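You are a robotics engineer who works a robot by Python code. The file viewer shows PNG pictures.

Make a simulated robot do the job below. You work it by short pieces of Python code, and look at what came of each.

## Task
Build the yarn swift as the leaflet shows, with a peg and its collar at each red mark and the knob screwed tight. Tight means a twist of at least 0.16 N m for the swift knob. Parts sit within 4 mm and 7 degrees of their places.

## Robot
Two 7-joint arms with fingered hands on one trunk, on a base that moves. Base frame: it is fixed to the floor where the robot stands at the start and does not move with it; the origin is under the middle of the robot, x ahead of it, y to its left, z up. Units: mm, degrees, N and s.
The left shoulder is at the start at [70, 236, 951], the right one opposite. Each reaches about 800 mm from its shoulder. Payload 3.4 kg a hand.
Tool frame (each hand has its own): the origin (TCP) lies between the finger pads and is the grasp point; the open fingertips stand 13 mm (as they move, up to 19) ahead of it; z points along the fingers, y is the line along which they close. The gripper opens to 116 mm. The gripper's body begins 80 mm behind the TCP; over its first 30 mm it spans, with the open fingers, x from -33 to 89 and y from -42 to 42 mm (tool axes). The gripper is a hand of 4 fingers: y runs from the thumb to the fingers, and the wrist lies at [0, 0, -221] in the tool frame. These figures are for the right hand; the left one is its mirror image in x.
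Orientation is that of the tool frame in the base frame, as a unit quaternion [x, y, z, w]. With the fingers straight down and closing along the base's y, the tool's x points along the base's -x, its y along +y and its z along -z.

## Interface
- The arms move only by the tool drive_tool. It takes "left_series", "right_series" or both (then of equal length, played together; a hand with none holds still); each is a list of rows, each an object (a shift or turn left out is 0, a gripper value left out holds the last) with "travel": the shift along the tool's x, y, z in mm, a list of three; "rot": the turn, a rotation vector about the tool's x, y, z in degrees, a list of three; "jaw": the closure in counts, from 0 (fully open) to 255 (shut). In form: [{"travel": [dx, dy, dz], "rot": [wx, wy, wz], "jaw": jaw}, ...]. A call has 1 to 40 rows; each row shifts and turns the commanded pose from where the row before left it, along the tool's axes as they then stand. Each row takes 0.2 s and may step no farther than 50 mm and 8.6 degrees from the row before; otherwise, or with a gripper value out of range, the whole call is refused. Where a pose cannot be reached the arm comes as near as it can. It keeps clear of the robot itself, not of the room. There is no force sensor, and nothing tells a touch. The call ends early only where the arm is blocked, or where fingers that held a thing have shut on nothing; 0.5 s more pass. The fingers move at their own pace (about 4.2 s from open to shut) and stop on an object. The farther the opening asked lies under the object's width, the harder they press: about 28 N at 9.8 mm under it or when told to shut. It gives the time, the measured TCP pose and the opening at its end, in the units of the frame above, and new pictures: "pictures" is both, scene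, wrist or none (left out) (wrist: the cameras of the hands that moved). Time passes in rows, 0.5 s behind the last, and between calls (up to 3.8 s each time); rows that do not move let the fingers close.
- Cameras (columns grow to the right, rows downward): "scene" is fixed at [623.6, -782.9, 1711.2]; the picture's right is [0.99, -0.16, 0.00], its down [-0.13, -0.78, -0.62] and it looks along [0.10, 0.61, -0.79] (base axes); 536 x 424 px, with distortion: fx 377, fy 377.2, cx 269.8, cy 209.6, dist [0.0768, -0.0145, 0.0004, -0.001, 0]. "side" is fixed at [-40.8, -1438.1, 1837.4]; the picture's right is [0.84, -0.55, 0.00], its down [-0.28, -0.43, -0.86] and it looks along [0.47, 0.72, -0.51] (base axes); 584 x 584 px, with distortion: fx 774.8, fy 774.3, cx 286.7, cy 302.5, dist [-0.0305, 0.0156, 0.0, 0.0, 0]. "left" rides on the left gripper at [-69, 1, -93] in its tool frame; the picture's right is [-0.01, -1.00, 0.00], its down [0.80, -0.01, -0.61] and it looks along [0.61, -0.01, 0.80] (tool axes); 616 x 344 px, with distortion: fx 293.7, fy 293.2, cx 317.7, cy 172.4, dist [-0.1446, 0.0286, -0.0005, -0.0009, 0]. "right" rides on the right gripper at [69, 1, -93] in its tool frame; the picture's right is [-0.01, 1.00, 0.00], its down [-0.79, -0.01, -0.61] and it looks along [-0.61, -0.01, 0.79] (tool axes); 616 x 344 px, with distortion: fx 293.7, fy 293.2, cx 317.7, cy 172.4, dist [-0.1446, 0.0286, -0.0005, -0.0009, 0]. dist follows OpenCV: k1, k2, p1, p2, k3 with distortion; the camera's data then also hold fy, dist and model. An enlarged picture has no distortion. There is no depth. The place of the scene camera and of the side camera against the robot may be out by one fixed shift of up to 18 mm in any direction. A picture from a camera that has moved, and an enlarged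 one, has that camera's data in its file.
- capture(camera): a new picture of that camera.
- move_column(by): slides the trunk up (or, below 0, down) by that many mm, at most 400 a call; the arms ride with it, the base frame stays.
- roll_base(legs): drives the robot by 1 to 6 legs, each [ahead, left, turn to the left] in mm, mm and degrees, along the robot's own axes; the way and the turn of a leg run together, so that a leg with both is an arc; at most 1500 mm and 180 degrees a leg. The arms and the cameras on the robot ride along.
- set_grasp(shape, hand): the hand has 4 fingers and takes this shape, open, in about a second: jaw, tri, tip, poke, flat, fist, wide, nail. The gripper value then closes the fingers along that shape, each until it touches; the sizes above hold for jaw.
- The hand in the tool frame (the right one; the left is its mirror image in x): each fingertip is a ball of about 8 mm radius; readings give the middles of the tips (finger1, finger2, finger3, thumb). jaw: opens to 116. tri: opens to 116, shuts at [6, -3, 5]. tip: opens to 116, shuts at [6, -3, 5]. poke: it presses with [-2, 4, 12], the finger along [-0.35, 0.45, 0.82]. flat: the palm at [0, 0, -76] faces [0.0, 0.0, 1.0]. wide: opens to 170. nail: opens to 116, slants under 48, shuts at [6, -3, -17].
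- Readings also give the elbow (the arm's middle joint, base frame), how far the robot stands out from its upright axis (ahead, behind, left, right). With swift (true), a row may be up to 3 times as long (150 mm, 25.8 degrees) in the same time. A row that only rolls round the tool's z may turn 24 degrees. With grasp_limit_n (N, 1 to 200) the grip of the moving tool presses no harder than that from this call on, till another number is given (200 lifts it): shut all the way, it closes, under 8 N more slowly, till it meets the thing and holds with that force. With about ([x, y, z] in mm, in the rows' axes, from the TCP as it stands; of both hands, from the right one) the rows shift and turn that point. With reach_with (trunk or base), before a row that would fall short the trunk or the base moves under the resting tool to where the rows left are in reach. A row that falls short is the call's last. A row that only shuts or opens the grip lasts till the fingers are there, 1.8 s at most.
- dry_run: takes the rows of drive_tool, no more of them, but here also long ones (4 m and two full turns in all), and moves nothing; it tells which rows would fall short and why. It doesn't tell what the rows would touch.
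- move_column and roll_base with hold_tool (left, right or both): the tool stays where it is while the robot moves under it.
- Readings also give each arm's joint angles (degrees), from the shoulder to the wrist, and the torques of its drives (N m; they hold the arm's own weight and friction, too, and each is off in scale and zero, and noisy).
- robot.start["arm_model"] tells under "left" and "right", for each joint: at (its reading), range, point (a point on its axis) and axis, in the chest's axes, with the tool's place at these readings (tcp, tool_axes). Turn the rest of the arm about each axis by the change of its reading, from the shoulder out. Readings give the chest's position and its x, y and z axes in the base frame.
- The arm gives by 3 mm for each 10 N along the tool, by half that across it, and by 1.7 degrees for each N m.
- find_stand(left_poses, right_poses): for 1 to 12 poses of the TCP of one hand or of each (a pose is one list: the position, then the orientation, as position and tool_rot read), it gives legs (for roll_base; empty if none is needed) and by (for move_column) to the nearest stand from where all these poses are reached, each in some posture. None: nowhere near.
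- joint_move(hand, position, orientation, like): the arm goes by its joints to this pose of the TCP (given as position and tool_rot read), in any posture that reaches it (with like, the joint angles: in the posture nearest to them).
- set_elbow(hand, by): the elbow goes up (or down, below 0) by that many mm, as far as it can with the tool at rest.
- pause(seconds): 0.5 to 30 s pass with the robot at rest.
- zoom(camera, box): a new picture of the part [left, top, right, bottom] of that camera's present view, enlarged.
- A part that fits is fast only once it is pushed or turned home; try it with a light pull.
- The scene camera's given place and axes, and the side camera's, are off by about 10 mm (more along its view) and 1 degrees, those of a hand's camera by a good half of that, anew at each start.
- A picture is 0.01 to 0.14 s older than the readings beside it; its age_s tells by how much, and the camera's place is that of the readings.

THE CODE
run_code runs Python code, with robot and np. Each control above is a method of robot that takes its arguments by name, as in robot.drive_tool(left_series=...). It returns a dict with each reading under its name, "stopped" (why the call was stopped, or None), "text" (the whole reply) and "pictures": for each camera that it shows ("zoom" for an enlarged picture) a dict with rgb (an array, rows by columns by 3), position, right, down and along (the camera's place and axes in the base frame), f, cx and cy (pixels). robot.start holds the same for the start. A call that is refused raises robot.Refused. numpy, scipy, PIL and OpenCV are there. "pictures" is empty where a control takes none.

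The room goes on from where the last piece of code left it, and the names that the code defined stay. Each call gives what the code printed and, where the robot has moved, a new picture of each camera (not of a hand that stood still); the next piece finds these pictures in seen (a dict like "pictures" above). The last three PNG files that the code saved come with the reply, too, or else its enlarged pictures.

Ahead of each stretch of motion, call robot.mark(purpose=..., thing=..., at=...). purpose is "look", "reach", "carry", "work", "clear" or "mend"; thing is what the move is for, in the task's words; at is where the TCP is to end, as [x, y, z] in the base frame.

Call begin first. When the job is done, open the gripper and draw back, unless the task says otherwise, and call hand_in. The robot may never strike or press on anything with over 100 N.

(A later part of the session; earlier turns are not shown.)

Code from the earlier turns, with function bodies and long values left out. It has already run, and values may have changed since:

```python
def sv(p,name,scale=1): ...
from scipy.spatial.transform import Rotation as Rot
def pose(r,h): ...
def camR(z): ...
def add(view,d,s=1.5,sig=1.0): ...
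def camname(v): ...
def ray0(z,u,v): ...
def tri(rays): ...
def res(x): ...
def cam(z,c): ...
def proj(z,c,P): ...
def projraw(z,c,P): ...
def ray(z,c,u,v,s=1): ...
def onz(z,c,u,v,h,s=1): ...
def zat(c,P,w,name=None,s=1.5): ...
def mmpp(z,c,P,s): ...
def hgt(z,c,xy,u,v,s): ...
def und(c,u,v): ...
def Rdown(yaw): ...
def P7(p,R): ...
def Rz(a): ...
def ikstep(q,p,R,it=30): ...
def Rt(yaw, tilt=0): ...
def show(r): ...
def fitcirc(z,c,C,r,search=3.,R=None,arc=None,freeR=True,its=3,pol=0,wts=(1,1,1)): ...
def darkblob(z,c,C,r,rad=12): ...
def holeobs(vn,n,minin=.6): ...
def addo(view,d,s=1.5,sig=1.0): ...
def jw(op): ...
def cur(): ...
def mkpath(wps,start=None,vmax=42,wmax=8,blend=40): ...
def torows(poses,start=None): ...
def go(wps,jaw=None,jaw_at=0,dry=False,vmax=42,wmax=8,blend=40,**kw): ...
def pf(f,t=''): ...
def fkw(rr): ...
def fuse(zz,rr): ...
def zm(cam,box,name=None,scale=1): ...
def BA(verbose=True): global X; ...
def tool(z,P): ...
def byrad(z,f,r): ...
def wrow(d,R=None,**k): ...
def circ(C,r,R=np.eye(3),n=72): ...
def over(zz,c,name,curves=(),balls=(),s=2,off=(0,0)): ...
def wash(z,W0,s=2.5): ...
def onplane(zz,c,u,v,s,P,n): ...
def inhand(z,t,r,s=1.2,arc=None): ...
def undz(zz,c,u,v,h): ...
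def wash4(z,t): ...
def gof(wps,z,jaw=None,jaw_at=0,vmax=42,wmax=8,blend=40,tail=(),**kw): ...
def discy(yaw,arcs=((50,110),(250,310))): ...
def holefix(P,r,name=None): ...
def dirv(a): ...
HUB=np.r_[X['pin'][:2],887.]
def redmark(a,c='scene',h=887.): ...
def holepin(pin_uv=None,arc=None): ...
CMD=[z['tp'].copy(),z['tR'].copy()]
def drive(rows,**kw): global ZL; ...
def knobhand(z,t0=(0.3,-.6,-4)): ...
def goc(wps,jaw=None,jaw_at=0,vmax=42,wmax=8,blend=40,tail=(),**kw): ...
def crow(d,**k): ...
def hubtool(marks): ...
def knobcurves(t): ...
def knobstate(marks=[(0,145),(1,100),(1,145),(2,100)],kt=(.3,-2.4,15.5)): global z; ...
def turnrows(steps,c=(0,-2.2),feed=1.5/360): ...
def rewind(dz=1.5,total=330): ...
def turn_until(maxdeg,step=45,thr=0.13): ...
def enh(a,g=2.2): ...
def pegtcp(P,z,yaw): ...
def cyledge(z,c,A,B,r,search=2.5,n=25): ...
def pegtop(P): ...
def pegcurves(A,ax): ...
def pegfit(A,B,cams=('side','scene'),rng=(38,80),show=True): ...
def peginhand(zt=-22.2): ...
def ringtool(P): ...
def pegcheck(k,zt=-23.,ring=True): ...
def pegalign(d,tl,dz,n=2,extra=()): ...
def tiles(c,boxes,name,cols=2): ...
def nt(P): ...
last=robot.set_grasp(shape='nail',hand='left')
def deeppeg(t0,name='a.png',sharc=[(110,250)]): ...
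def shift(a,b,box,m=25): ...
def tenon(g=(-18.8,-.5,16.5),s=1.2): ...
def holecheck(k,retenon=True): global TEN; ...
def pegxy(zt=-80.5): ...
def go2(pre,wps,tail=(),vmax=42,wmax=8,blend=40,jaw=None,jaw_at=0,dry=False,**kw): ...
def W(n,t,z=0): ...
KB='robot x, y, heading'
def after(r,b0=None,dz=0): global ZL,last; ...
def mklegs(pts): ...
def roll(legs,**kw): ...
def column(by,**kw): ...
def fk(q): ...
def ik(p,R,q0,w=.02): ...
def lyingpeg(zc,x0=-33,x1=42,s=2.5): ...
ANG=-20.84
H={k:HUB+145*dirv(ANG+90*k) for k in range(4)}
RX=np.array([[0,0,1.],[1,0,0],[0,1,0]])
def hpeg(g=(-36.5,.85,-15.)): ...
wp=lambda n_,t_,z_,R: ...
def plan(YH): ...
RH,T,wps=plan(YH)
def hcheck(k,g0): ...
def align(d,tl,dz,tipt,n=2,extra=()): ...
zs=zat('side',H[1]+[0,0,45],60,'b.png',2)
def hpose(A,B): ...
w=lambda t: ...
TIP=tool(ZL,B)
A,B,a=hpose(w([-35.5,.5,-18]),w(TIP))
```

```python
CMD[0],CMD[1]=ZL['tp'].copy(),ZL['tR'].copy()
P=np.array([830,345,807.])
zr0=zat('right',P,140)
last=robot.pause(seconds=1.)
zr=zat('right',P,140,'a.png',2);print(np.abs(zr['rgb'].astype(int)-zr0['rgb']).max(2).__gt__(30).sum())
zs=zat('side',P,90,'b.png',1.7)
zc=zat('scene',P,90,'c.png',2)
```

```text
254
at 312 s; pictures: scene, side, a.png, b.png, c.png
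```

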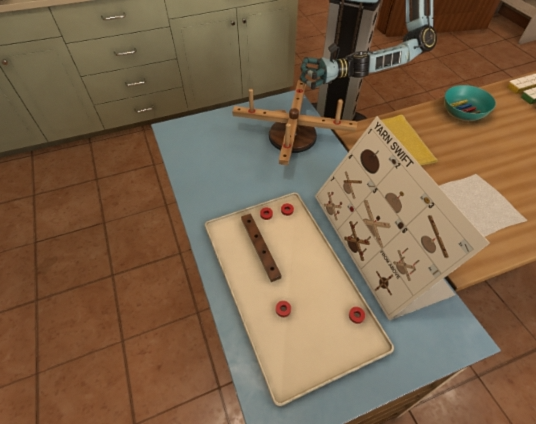

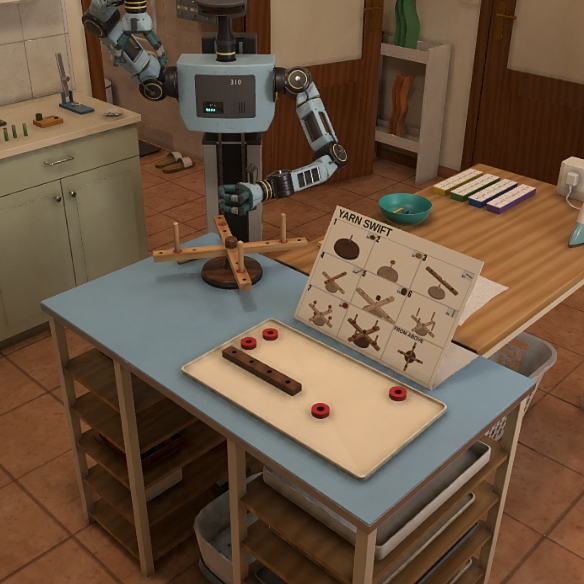

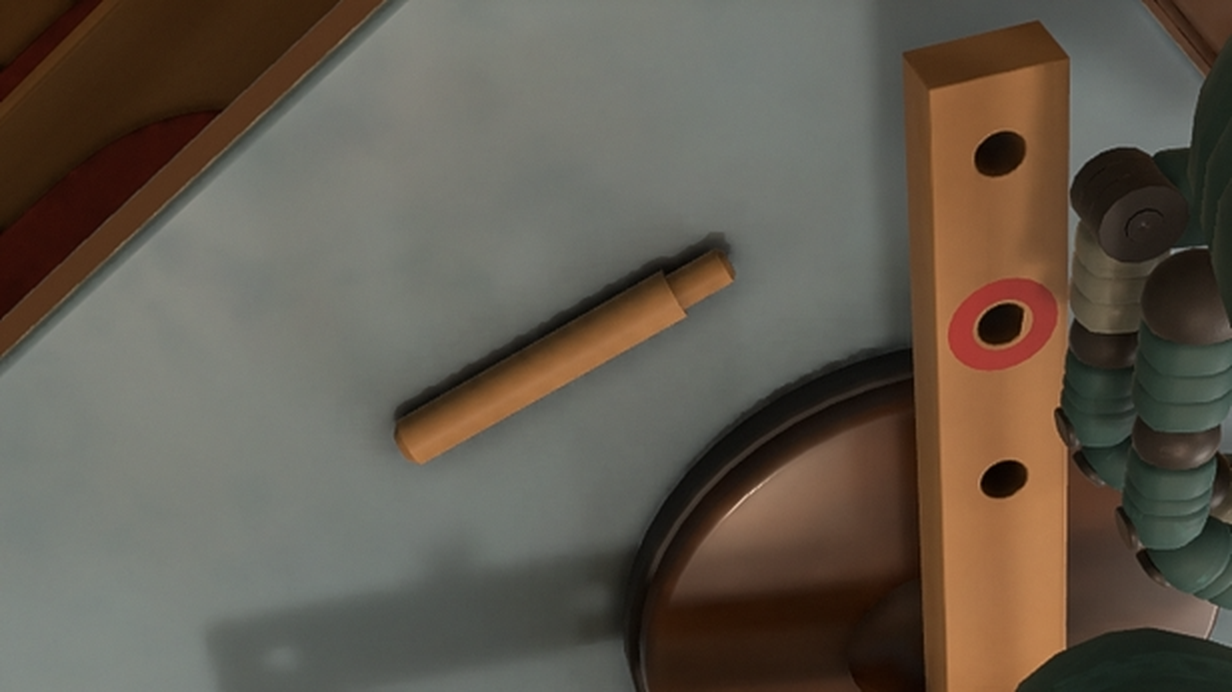

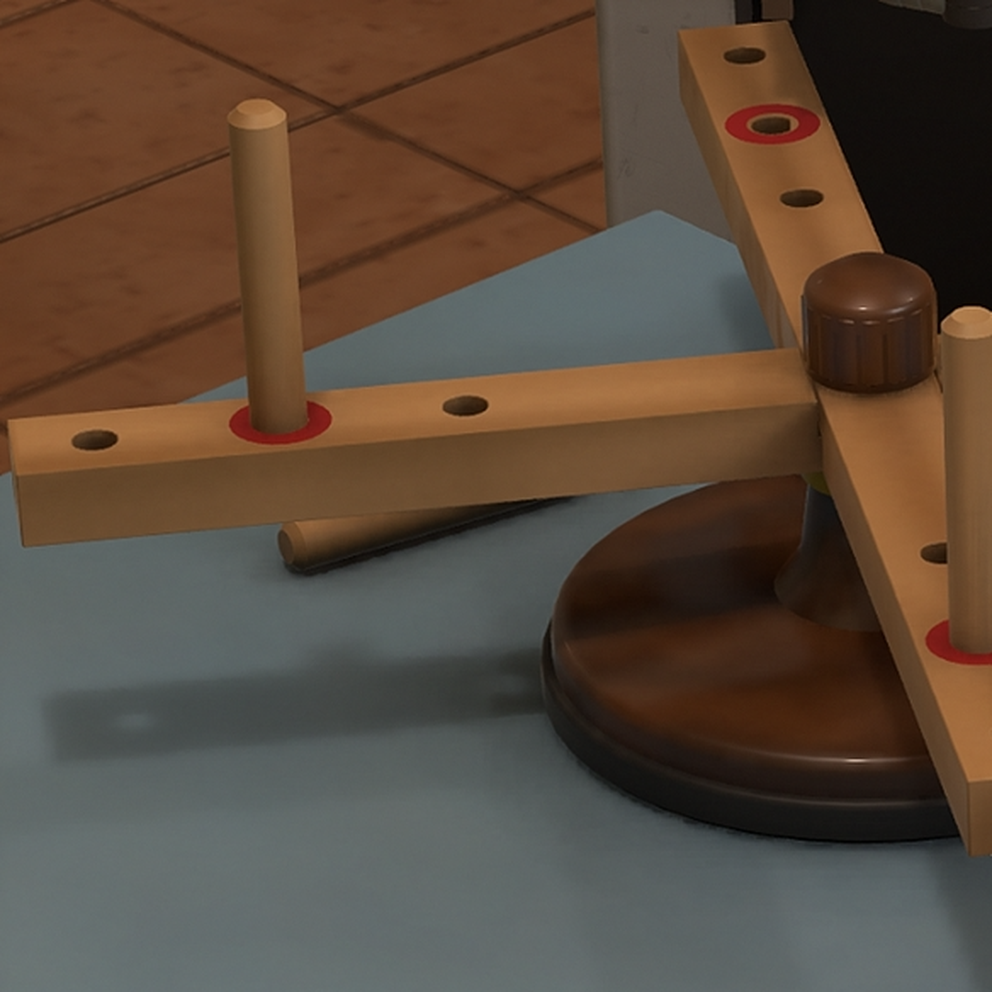

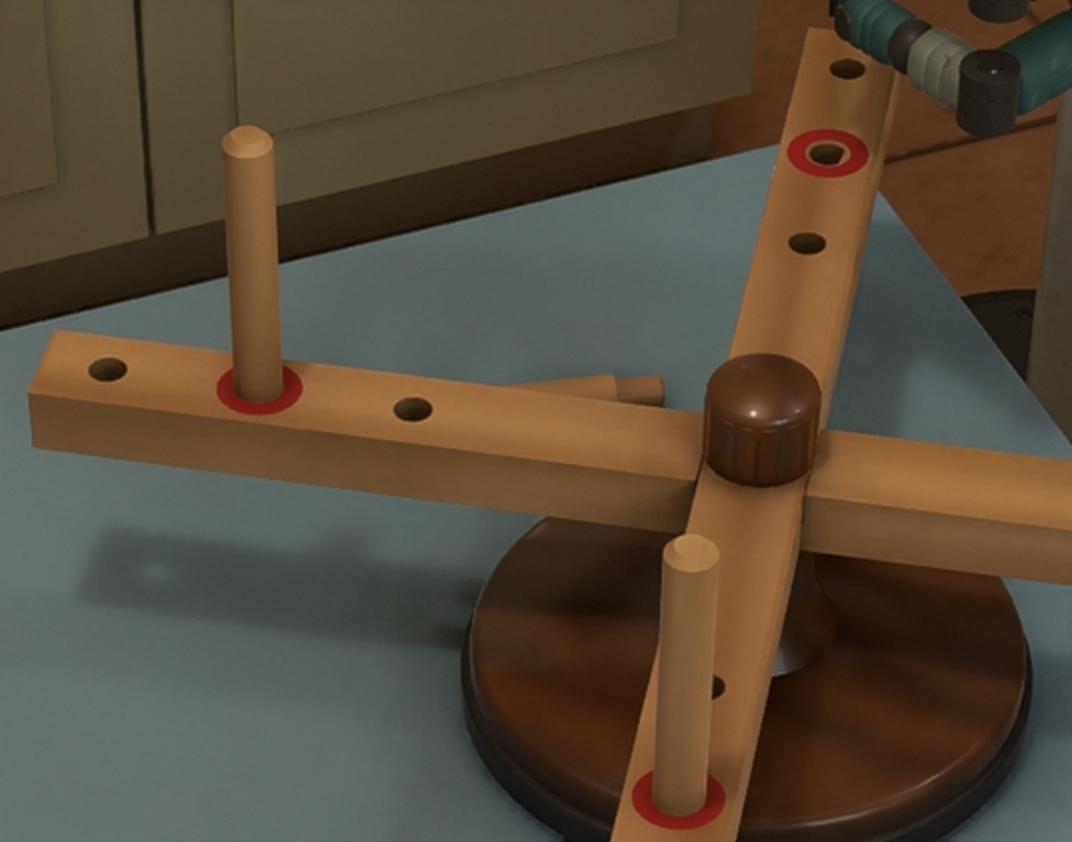

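```python
At=onz(zs,'side',287,548,807,1.7);Bt=onz(zc,'scene',664,391,807,2);print(At,Bt,np.linalg.norm(At-Bt))
A2=onz(zr,'right',402,446,807,2);B2=onz(zr,'right',729,263,807,2);print(A2,B2,np.linalg.norm(A2-B2),'ring',onz(zr,'right',1003,324,887,2))
a1=redmark(ANG+92,'scene');a3=redmark(ANG+92,'side')
zh=zat('side',ZL['tp']+[40,0,0],70,'a.png',2);zh2=zat('scene',ZL['tp']+[40,0,0],70,'b.png',2)
zb=zat('side',np.r_[HUB[:2],815],80)
over(zb,'side','c.png',[circ(np.r_[HUB[:2],h],r) for h,r in((800,83),(808,83),(820,80),(824,76))],s=2)
```

```text
[772.66 348.69 807.  ] [873.55 351.73 807.  ] 100.93208130056533
[773.41 350.44 807.  ] [872.86 352.22 807.  ] 99.45955700301481 ring [921.26 352.78 887.  ]
red scene 71.16 (array([921.64, 354.06, 887.  ]), 12.37, 1.0)
   angle 70.44 dist 144.67
red side 71.16 (array([921.64, 354.4 , 887.  ]), 12.39, 1.0)
   angle 70.49 dist 144.99
at 312 s; pictures: a.png, b.png, c.png
```

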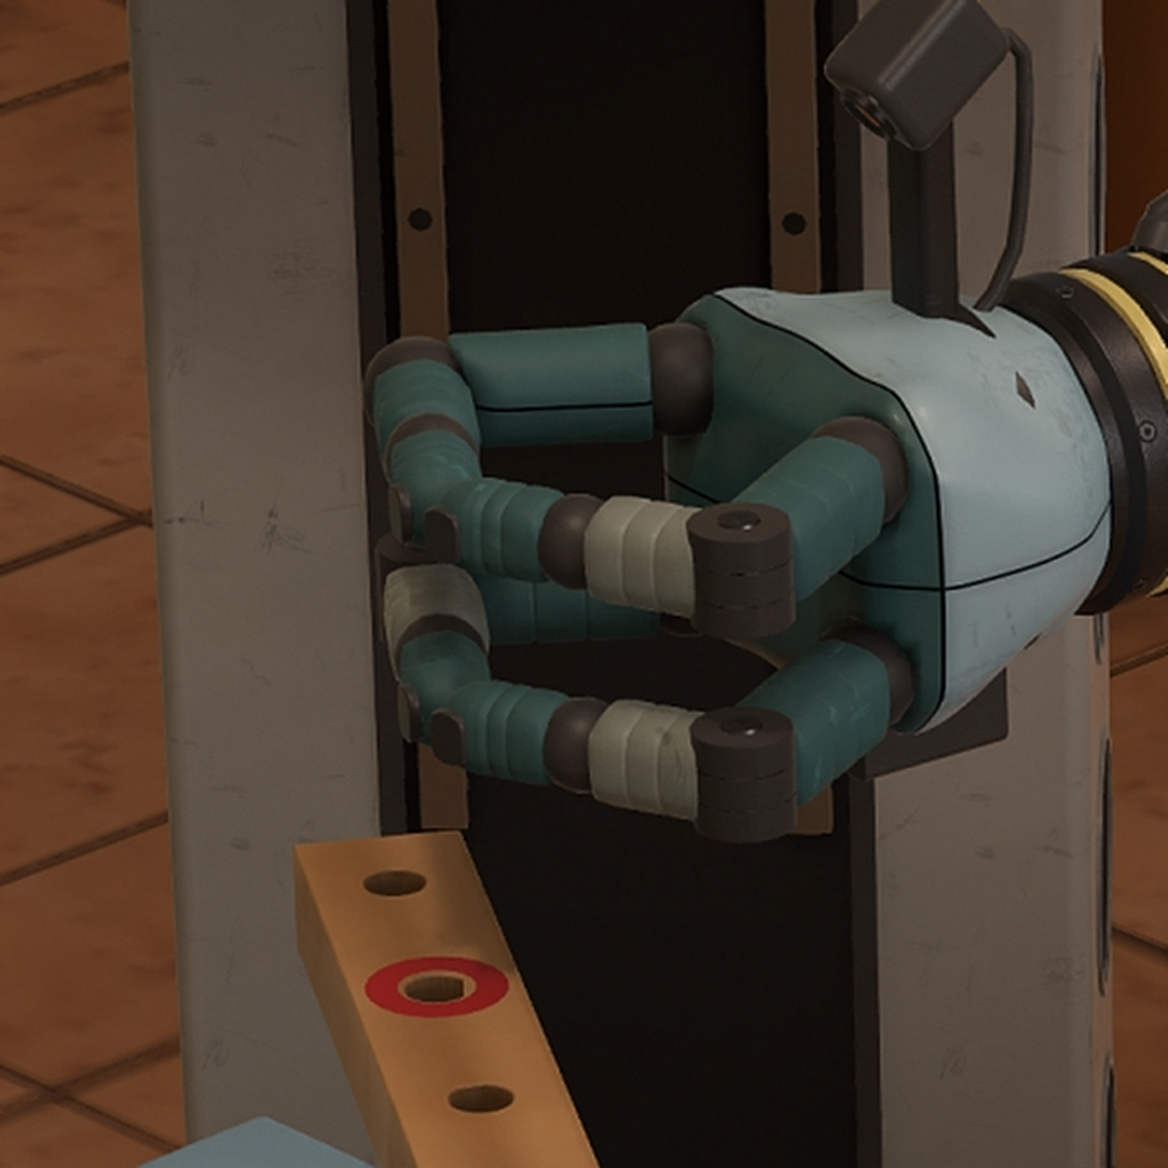

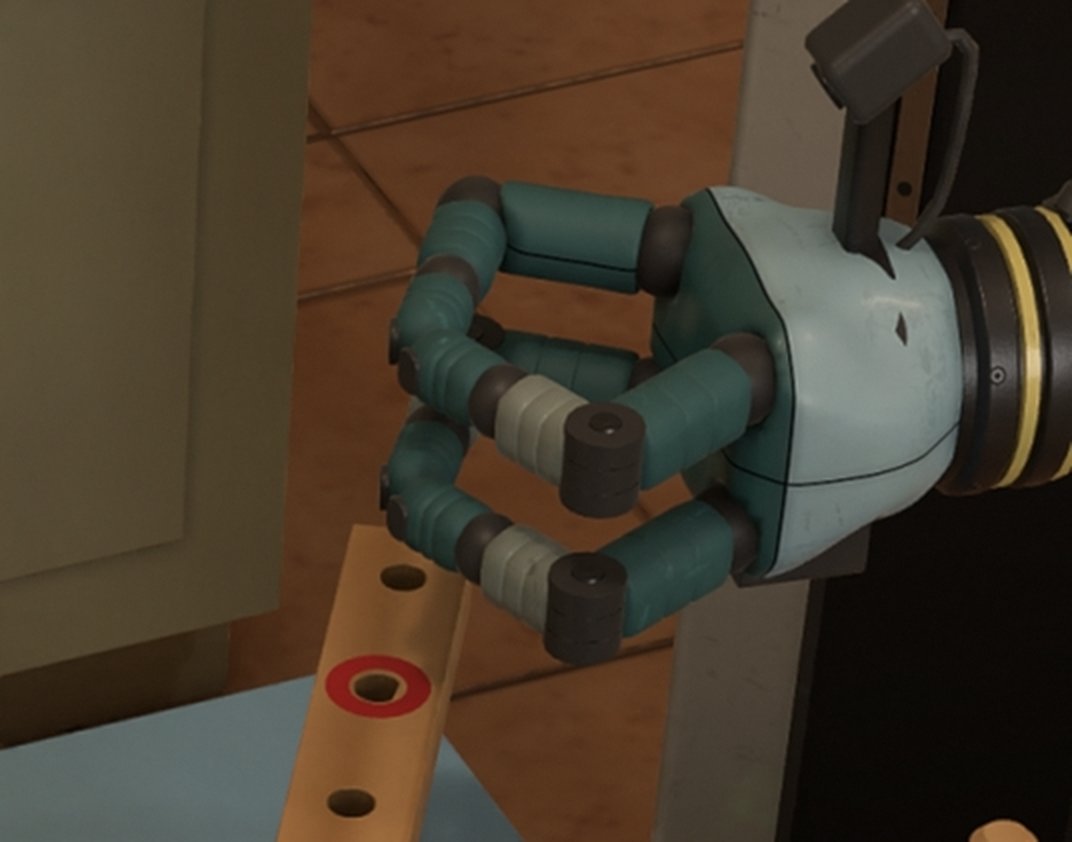

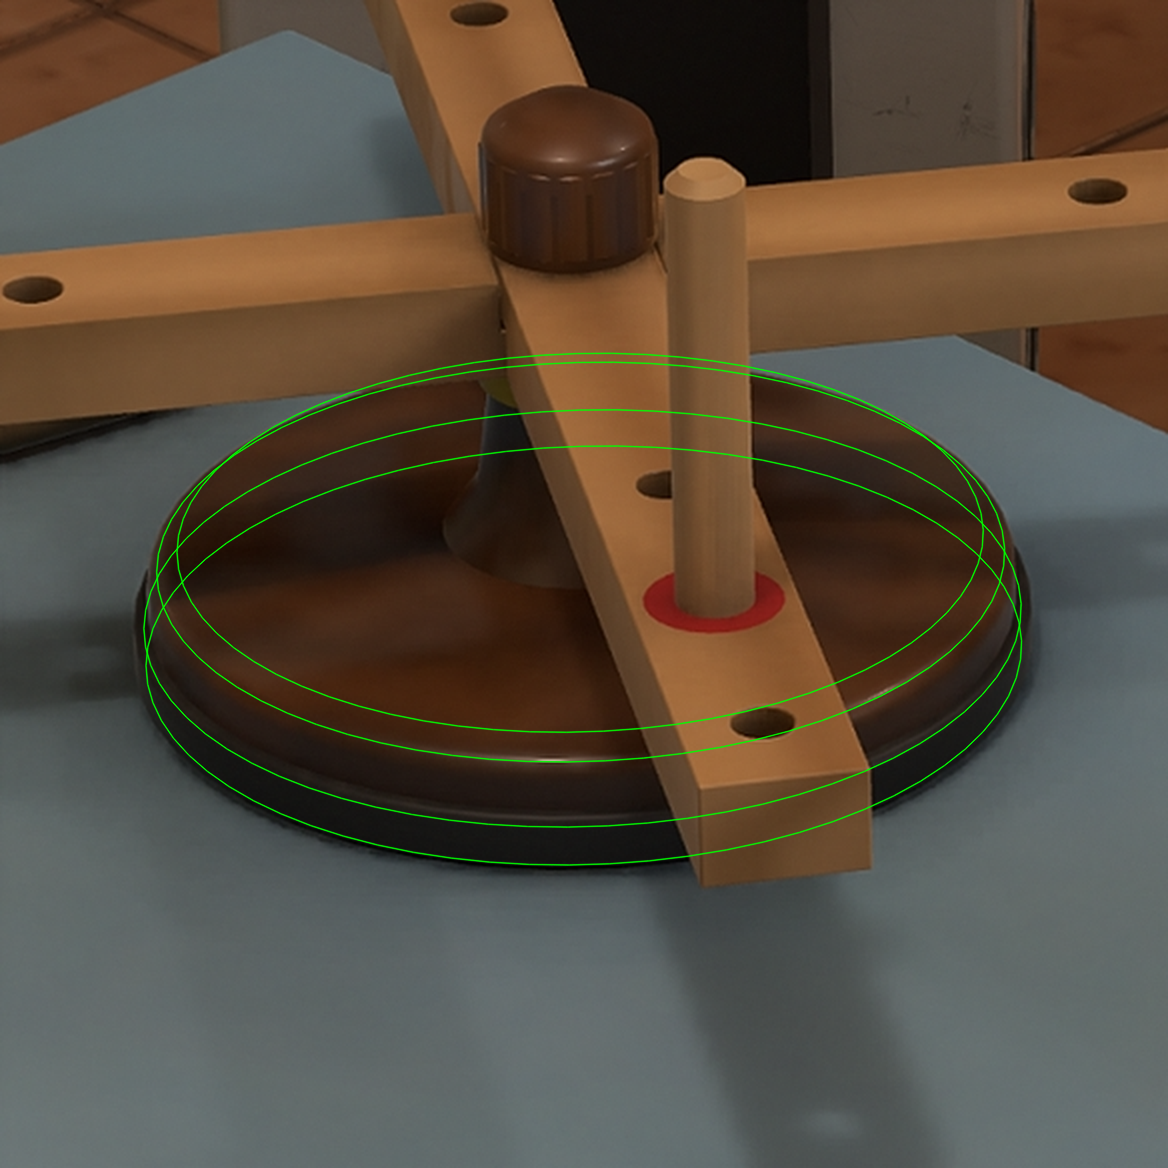

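```python
def onx(z,c,u,v,x,s):
    o,d=ray(z,c,u,v,s);o=tool(ZL,o);d=ZL['tR'].T@d;return o+d*(x-o[0])/d[0]
print('rivet',tool(ZL,tri([ray(zh,'side',738,519,2),ray(zh2,'scene',604,422,2)])),onx(zh,'side',738,519,-29.5,2))
print('mid',onx(zh,'side',580,541,-19,2),'base',onx(zh,'side',853,470,-19,2),'thumb knuckle',onx(zh,'side',420,392,-19,2),'nail',onx(zh,'side',440,535,-19,2),onx(zh,'side',400,513,-19,2))
ANG=-19.53;H={k:HUB+145*dirv(ANG+90*k) for k in range(4)}
LT=np.array([773.4,349.6,807]);LB=np.array([872.8,352,807.]);la=(LB-LT)/np.linalg.norm(LB-LT);YL=float(np.degrees(np.arctan2(-la[1],-la[0])));print(YL)
T=LT+34*la;T[2]=800-8.5
print(fk(last['left_joint angles'])[2][1],np.linalg.norm(T+[0,0,221]-fk(last['left_joint angles'])[2][1]))
q=Rot.from_matrix(Rt(YL)).as_quat();q2=Rot.from_matrix(RH).as_quat()
print(robot.find_stand(left_poses=[[*T,*q],[*(T+[0,0,190]),*q],[907,353,950,*q2]])['text'])
```

```text
rivet [-26.22  48.78 -40.63] [-29.5   55.27 -36.42]
mid [-19.    25.54 -23.78] base [-19.    27.61 -77.48] thumb knuckle [-19.  -47.3 -37.9] nail [-19.     8.96  -6.52] [-19.    -3.33  -6.3 ]
-178.616869631972
[1402.74  683.09 1149.85] 695.6818074367872
legs: [[225.0, -150.0, 0.0]]
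by: 0.0
at 312 s; pictures: scene, side
```

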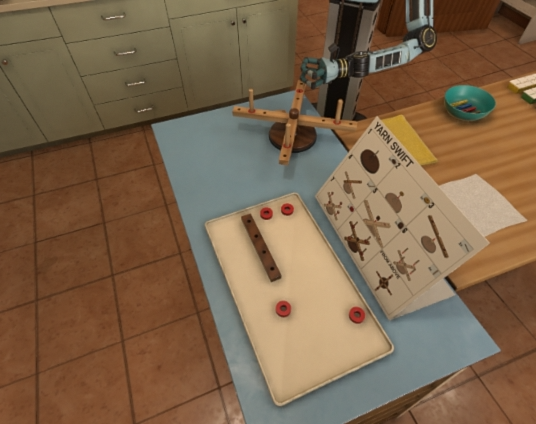

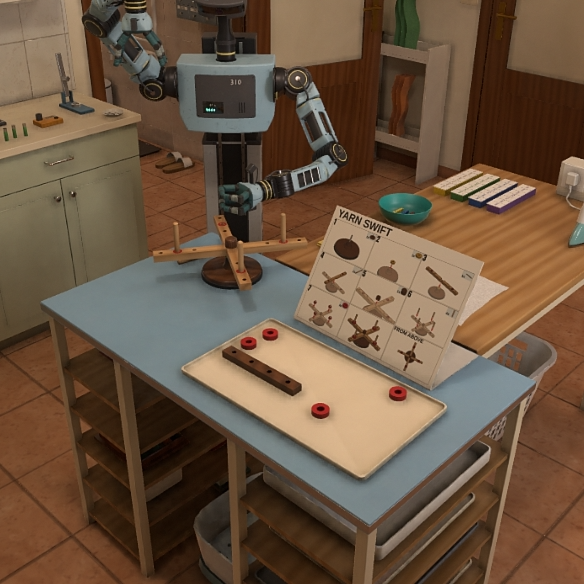

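```python
robot.mark(purpose='mend',thing='fallen peg',at=[float(a) for a in T])
sh=W(1170,600)-np.r_[last[KB][:2],0];T1=np.r_[T[:2],1000]-sh;print(nt(T1))
p0=CMD[0].copy()
go2([],[(p0+[25,5,45],Rt(-177,75)),(T1,Rt(YL))],jaw=jw(26),blend=40)
print(nt(np.array(last['left_elbow'])))
roll(mklegs([(1170,600,None)]))
print(nt(np.array(last['left_elbow'])),last['text'].split('\n')[-1])
z=zm('left',[0,0,616,344],'a.png',2)
print(tool(ZL,LT),tool(ZL,LB))
over(z,'left','a.png',pegcurves(LT,la),s=2)
```

```text
[1105.  142. 1000.]
stop None t 315.5 p [1044.9  385.5  998.4] yaw -178.40 z [-0.002, -0.0, -1.0] open 25.8 
  q [90.1, 27.9, -77.5, 84.5, -91.3, 102.3, -87.9] tau [17.64, 0.18, 5.06, -0.68, -0.17, 0.15, -0.01]
   ["left joints allow a turn about the tool's z of: [80.0, -260.0]"]
  fused [1044.9   384.89  998.22] minus cmd [-0.94  0.61 -1.78] [0.01 0.05 0.25]
14 [[-19.2, 21.7, -17.5], [18.1, 21.2, -16.6], [18.6, -21.4, -17.5], [-19.3, -21.4, -17.3]]
[1403.  104. 1157.]
stop None t 317.9 base [1012.9, 845.7, -124.0] [1175.  600.    0.] tcp [813.37 353.81 998.36] minus cmd [-1.1   3.13 -1.64] q [90.1, 27.9, -77.5, 84.5, -91.3, 102.3, -87.8]
[1172.  125. 1156.] chest axes: [[-0.5576, -0.8301, -0.0022], [0.8301, -0.5576, 0.0], [-0.0012, -0.0018, 1.0]]
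[-39.57   3.02 191.46] [ 59.85   3.77 191.2 ]
at 318 s; pictures: scene, right, left, side, a.png
```

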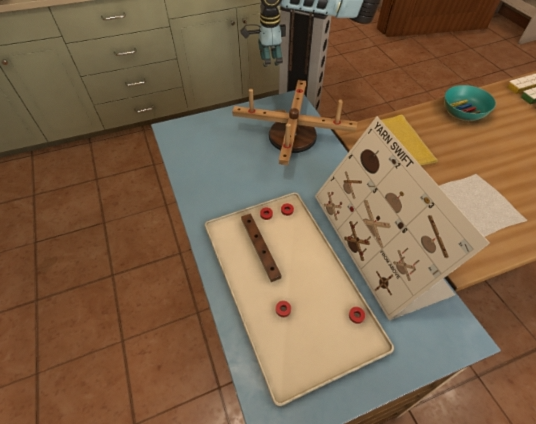

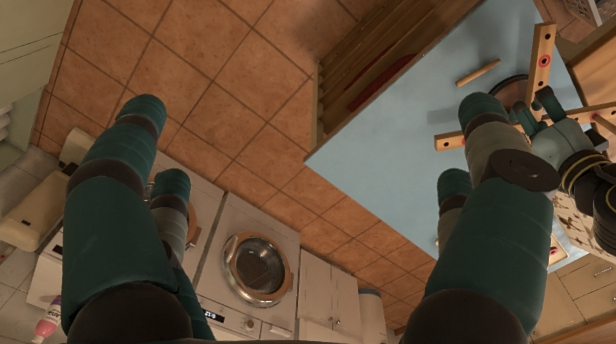

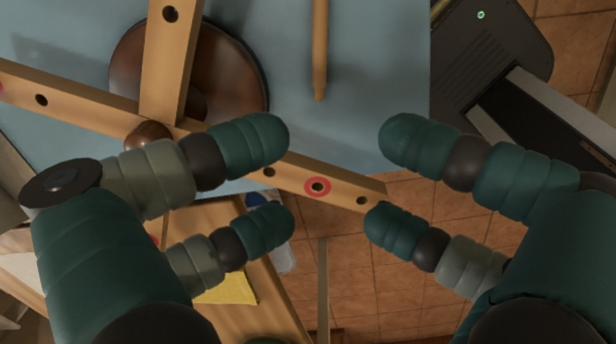

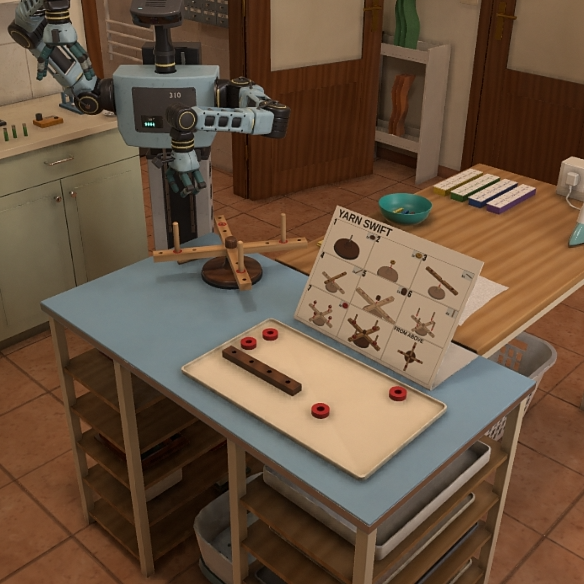

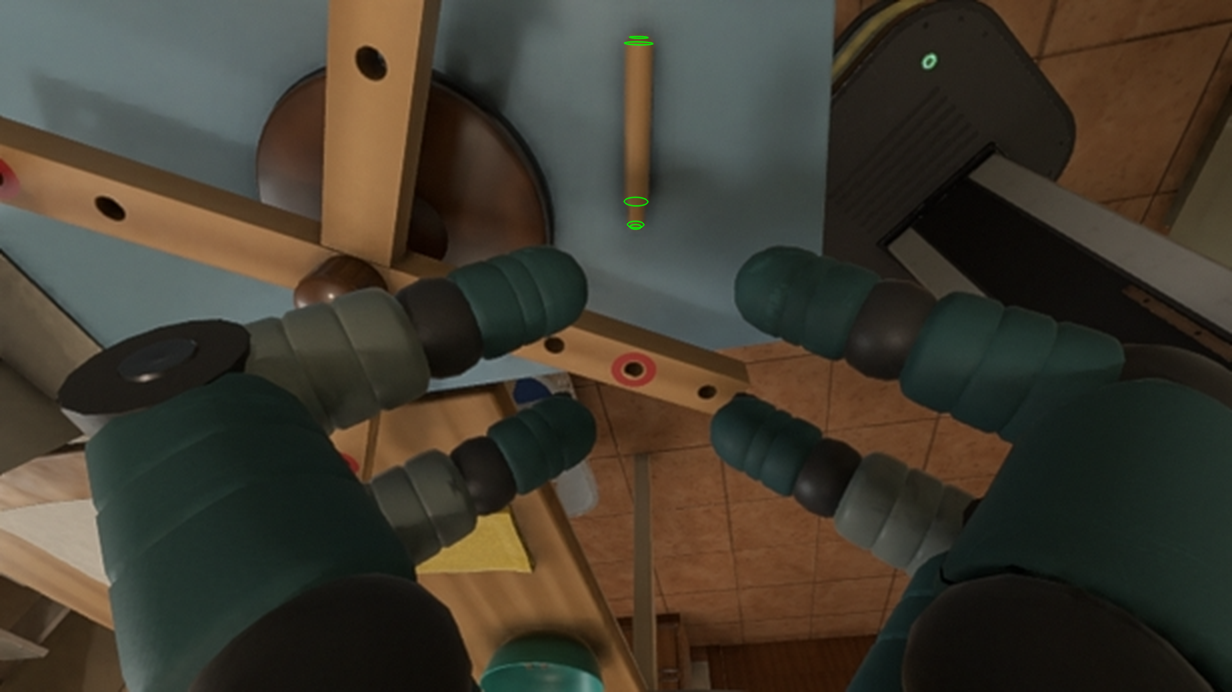

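```python
T1=np.r_[T[:2],806]-(ZL['tp']-CMD[0])*[1,.6,.5]
go2([],[(T1+[0,0,110],Rt(YL-.3)),(T1,Rt(YL-.3))],blend=40,vmax=36)
a,b=lyingpeg(float(ZL['tp'][2]-807),x0=-30,x1=44);print(tool(ZL,LT),tool(ZL,LB))
z=zm('left',[0,0,616,344],'a.png',2)
```

```text
stop None t 320.7 p [807.  353.5 804.8] yaw -178.62 z [0.002, 0.002, -1.0] open 25.8 
  q [73.2, 25.6, -87.5, 78.7, -104.0, 82.3, -91.0] tau [18.97, -0.6, 5.02, -0.38, -0.14, 0.2, -0.01]
   ["left joints allow a turn about the tool's z of: [80.0, -270.0]"]
  fused [806.95 352.11 805.54] minus cmd [-1.54  3.56 -1.28] [ 0.12 -0.07  0.27]
8 [[-19.2, 21.7, -17.5], [18.1, 21.2, -16.6], [18.6, -21.4, -17.5], [-19.3, -21.4, -17.3]]
peg [-29.86   1.99  -0.97] [44.45  1.97 -0.97] r 7.03 inl 0.88
[-33.6    1.71  -1.5 ] [65.83  1.66 -1.38]
at 321 s; pictures: scene, left, side, a.png
```

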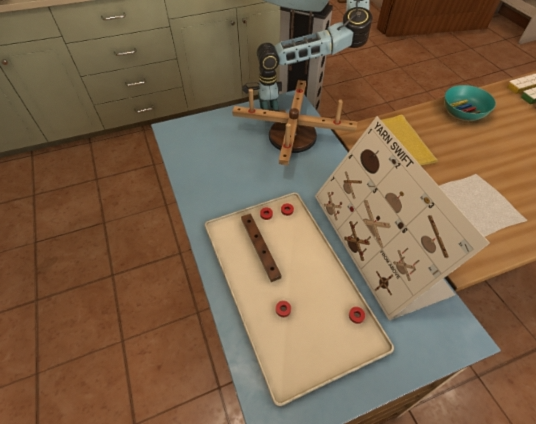

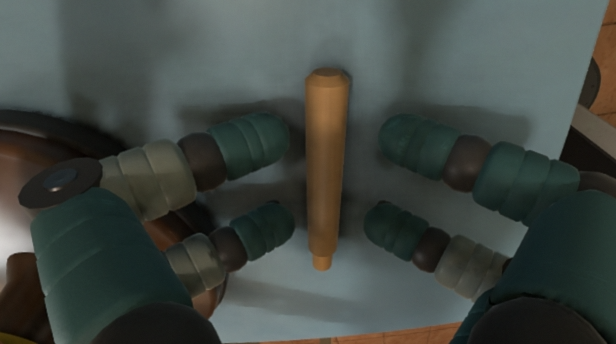

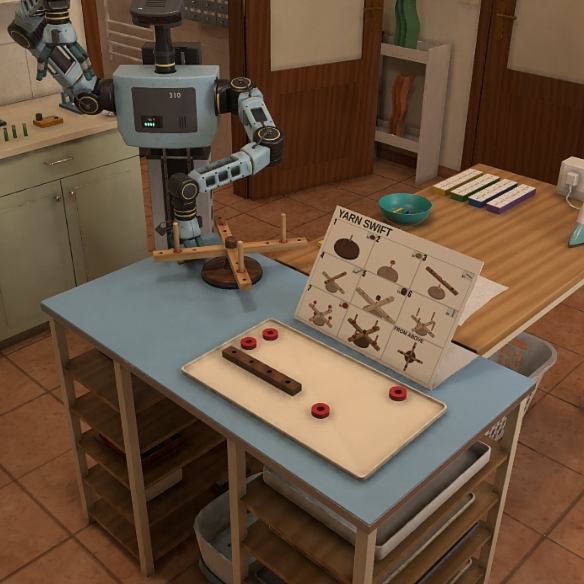

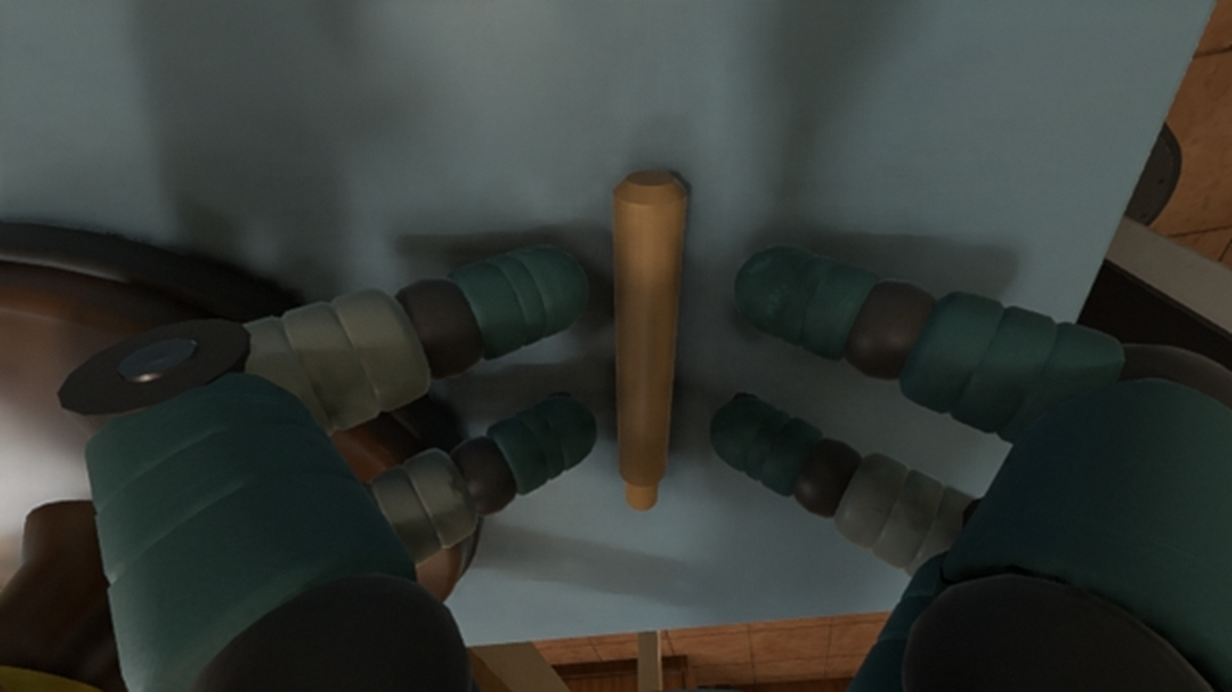

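```python
drive([dict(travel=[0,1.6,4]),dict(travel=[0,0,6]),dict(travel=[0,0,4.5])]);print(last['left_fingertips'])
a,b=lyingpeg(-15,x0=-30,x1=44)
assert a[2]<-13.8 and abs(a[1]+b[1])<4
drive([dict(travel=[0,0,1.2],jaw=255),dict(jaw=255)],grasp_limit_n=5);print(last['left_fingertips'])
z=zm('left',[130,40,530,344],'a.png',2)
drive([dict(travel=[0,0,-a_]) for a_ in(4,8,8)]);print(last['left_fingertips'])
z=zm('left',[130,40,530,344],'b.png',2)
a,b=lyingpeg(-15,x0=-30,x1=44)
```

```text
stop None t 321.6 p [805.4 349.3 791.7] yaw -178.62 z [-0.0, 0.002, -1.0] open 25.9 
  q [72.0, 24.9, -88.1, 76.5, -104.6, 80.7, -92.2] tau [16.42, 0.13, 4.42, -0.33, -0.27, 0.23, -0.01]
   ["left joints allow a turn about the tool's z of: [80.0, -270.0]"]
  fused [805.34 348.57 791.65] minus cmd [-3.18  1.63 -0.67] [0.14 0.01 0.26]
[[-19.2, 21.7, -17.5], [18.1, 21.2, -16.6], [18.6, -21.4, -17.5], [-19.3, -21.4, -17.3]]
peg [-29.32  -1.62 -13.55] [ 46.19  -1.71 -13.56] r 6.92 inl 0.72
Traceback (most recent call last):
  File "code152", line 3, in <module>
    assert a[2]<-13.8 and abs(a[1]+b[1])<4
           ^^^^^^^^^^^^^^^^^^^^^^^^^^^^^^^
AssertionError
at 322 s; pictures: scene, left, side, 948_zoom.png
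```

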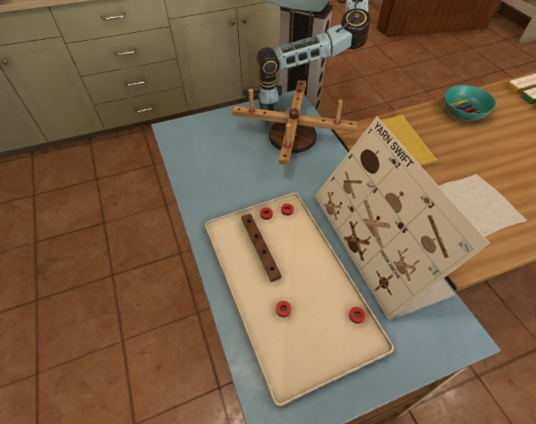

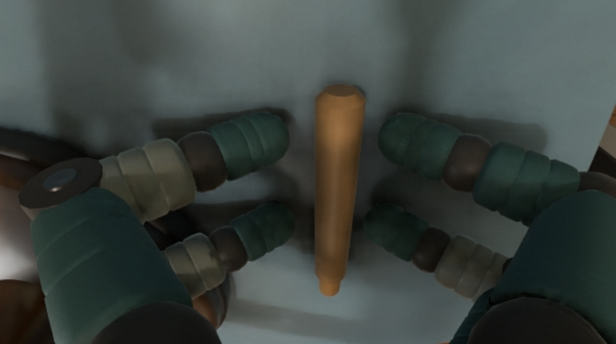

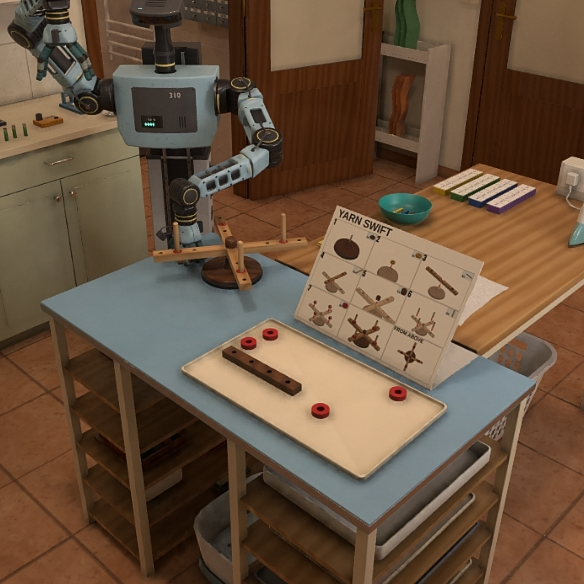

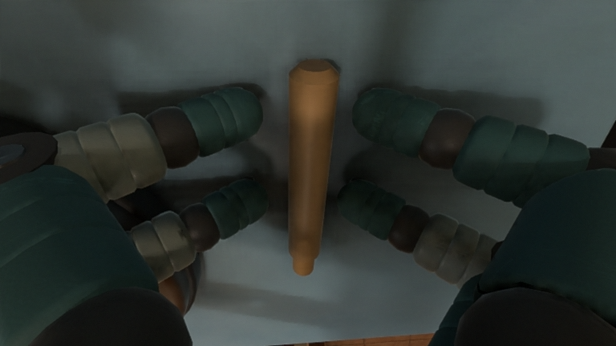

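```python
def lying2(g=(-33,0,-14.5),name='a.png'):
    w=lambda t:ZL['tp']+ZL['tR']@np.array(t,float);g=np.array(g,float);o=tool(ZL,cam(ZL,'left')[0])
    z=zat('left',w(g),110);f=None
    for dx in(-2,0,2):
        ff=fitcirc(z,'left',w(g+[dx,0,0]),4.5,2.5,R=z['tR']@RX);ff=ff and fitcirc(z,'left',ff['C'],4.5,1,R=z['tR']@RX)
        if ff and abs(ff['r']-4.5)<.5 and(f is None or ff['inl']>f['inl']): f=ff
    z3=zat('left',w(g+[92,0,0]),103);b=None
    for dz in(-3,-1.5,0,1.5):
        g_=fitcirc(z3,'left',w(g+[97.5,0,dz]),5,1.5,R=z['tR']@RX,arc=[(190,350)],freeR=False,pol=-1,wts=(1,0,-1))
        if g_ and(b is None or g_['inl']>b['inl']): b=g_
    r1=tool(z,f['C'])-o;r2=tool(z,b['C'])-o;r1/=r1[2];r2/=r2[2];h=97.5/(r2[0]-r1[0])
    print('top',o+h*r1,'tenon end',o+h*r2,'inl %.2f %.2f'%(f['inl'],b['inl']),'top by radius',tool(z,byrad(z,f,4.5)))
    z2=zm('left',[130,40,530,344]);a=(r2-r1)/np.linalg.norm(r2-r1);over(z2,'left',name,pegcurves(w(o+h*r1),z['tR']@a),s=2);return o+h*r1,o+h*r2
A,B=lying2((-33,-1.6,-14.5))
zs=zat('side',np.array([820,310,815.]),60,'b.png',2)
zr=zat('right',np.array([807,350,810.]),103,'c.png',2)
```

```text
top [-33.33  -1.49 -15.37] tenon end [ 64.17  -1.56 -15.37] inl 0.89 1.00 top by radius [-33.02  -1.56 -14.58]
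at 322 s; pictures: a.png, b.png, c.png
```

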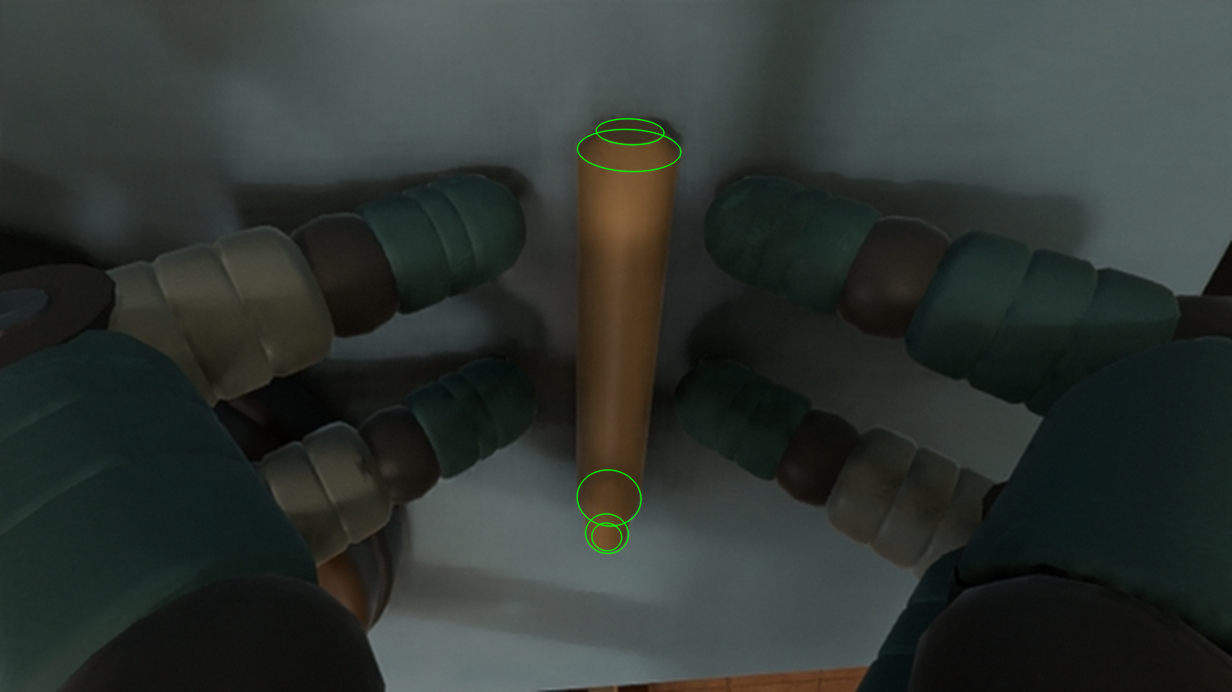

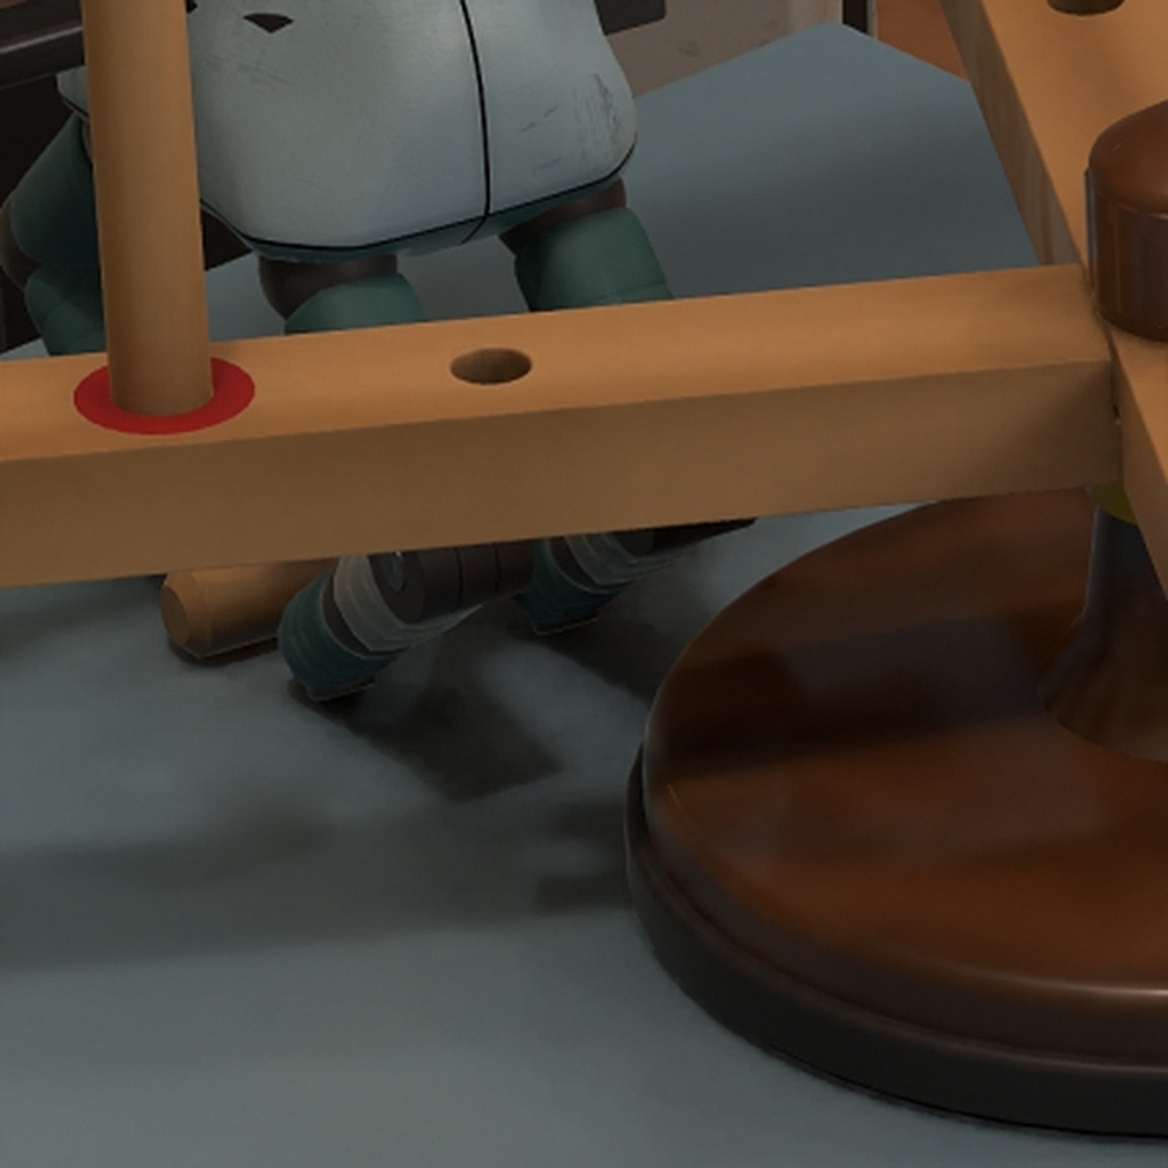

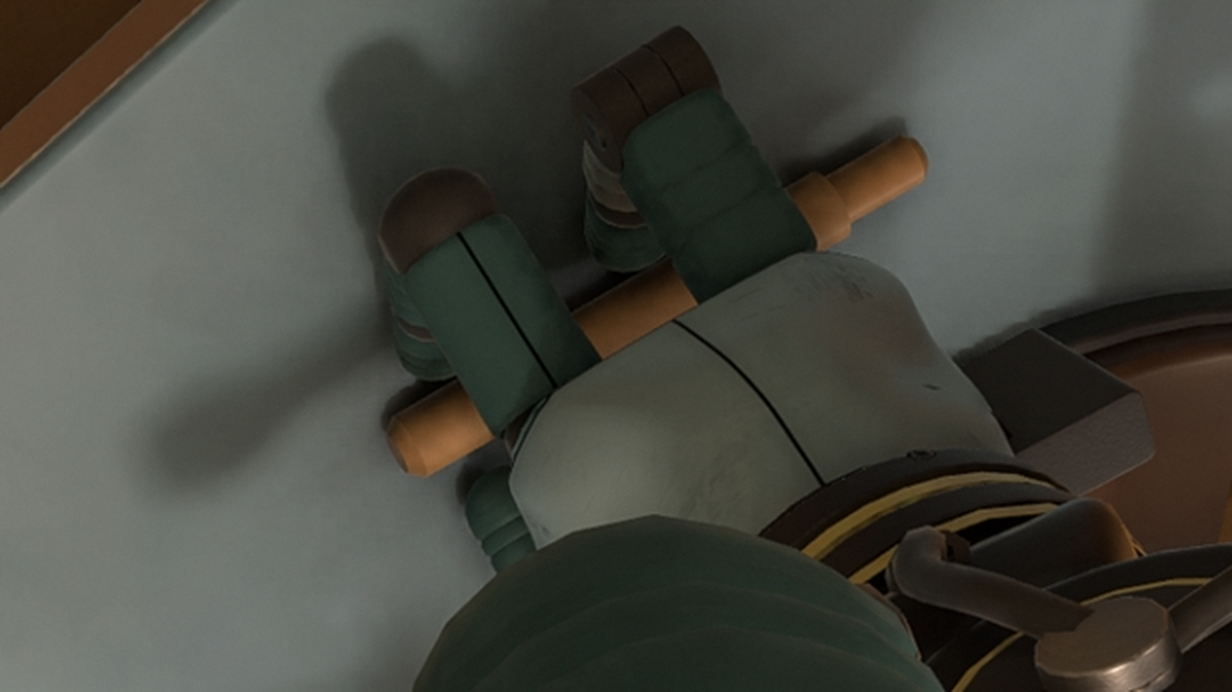

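```python
drive([dict(travel=[0,-1.2,1.,],jaw=255),dict(jaw=255)],grasp_limit_n=5);print(last['left_fingertips'])
A,B=lying2((-33,0,-15),'b.png')
drive([dict(travel=[0,0,-a_]) for a_ in(4,8,8)]);print(last['left_fingertips'])
A,B=lying2((-33,0,-15))
```

```text
stop None t 322.6 p [807.2 352.4 791.9] yaw -178.62 z [0.0, 0.0, -1.0] open 11.5 
  q [72.0, 24.9, -88.1, 76.8, -104.8, 80.6, -92.0] tau [14.69, -0.27, 3.44, -0.43, -0.17, 0.17, 0.04]
   ["left joints allow a turn about the tool's z of: [80.0, -270.0]"]
  fused [807.68 350.09 791.39] minus cmd [-0.82  1.94  0.07] [0.05 0.02 0.24]
[[-18.6, 13.3, -17.1], [19.5, 13.7, -17.6], [19.3, -13.2, -16.7], [-19.1, -14.5, -18.5]]
top [-34.04  -0.01 -15.74] tenon end [ 63.46  -0.06 -15.74] inl 0.90 1.00 top by radius [-33.64  -0.08 -14.71]
stop None t 323.7 p [807.8 349.4 809.7] yaw -178.62 z [-0.0, 0.002, -1.0] open 11.8 
  q [73.6, 25.8, -87.3, 78.8, -103.7, 82.7, -91.3] tau [18.73, -0.6, 5.09, -0.16, -0.11, 0.27, -0.03]
   ["left joints allow a turn about the tool's z of: [80.0, -270.0]"]
  fused [807.51 349.07 809.61] minus cmd [-0.98  0.92 -1.71] [ 0.1  -0.02  0.22]
[[-18.8, 12.7, -17.5], [19.5, 13.7, -17.6], [18.9, -13.1, -17.9], [-18.8, -14.0, -17.6]]
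top [-33.61  -0.03 -15.67] tenon end [ 63.89   0.09 -15.67] inl 0.92 1.00 top by radius [-34.01   0.03 -16.71]
at 324 s; pictures: scene, left, side, b.png, a.png
```

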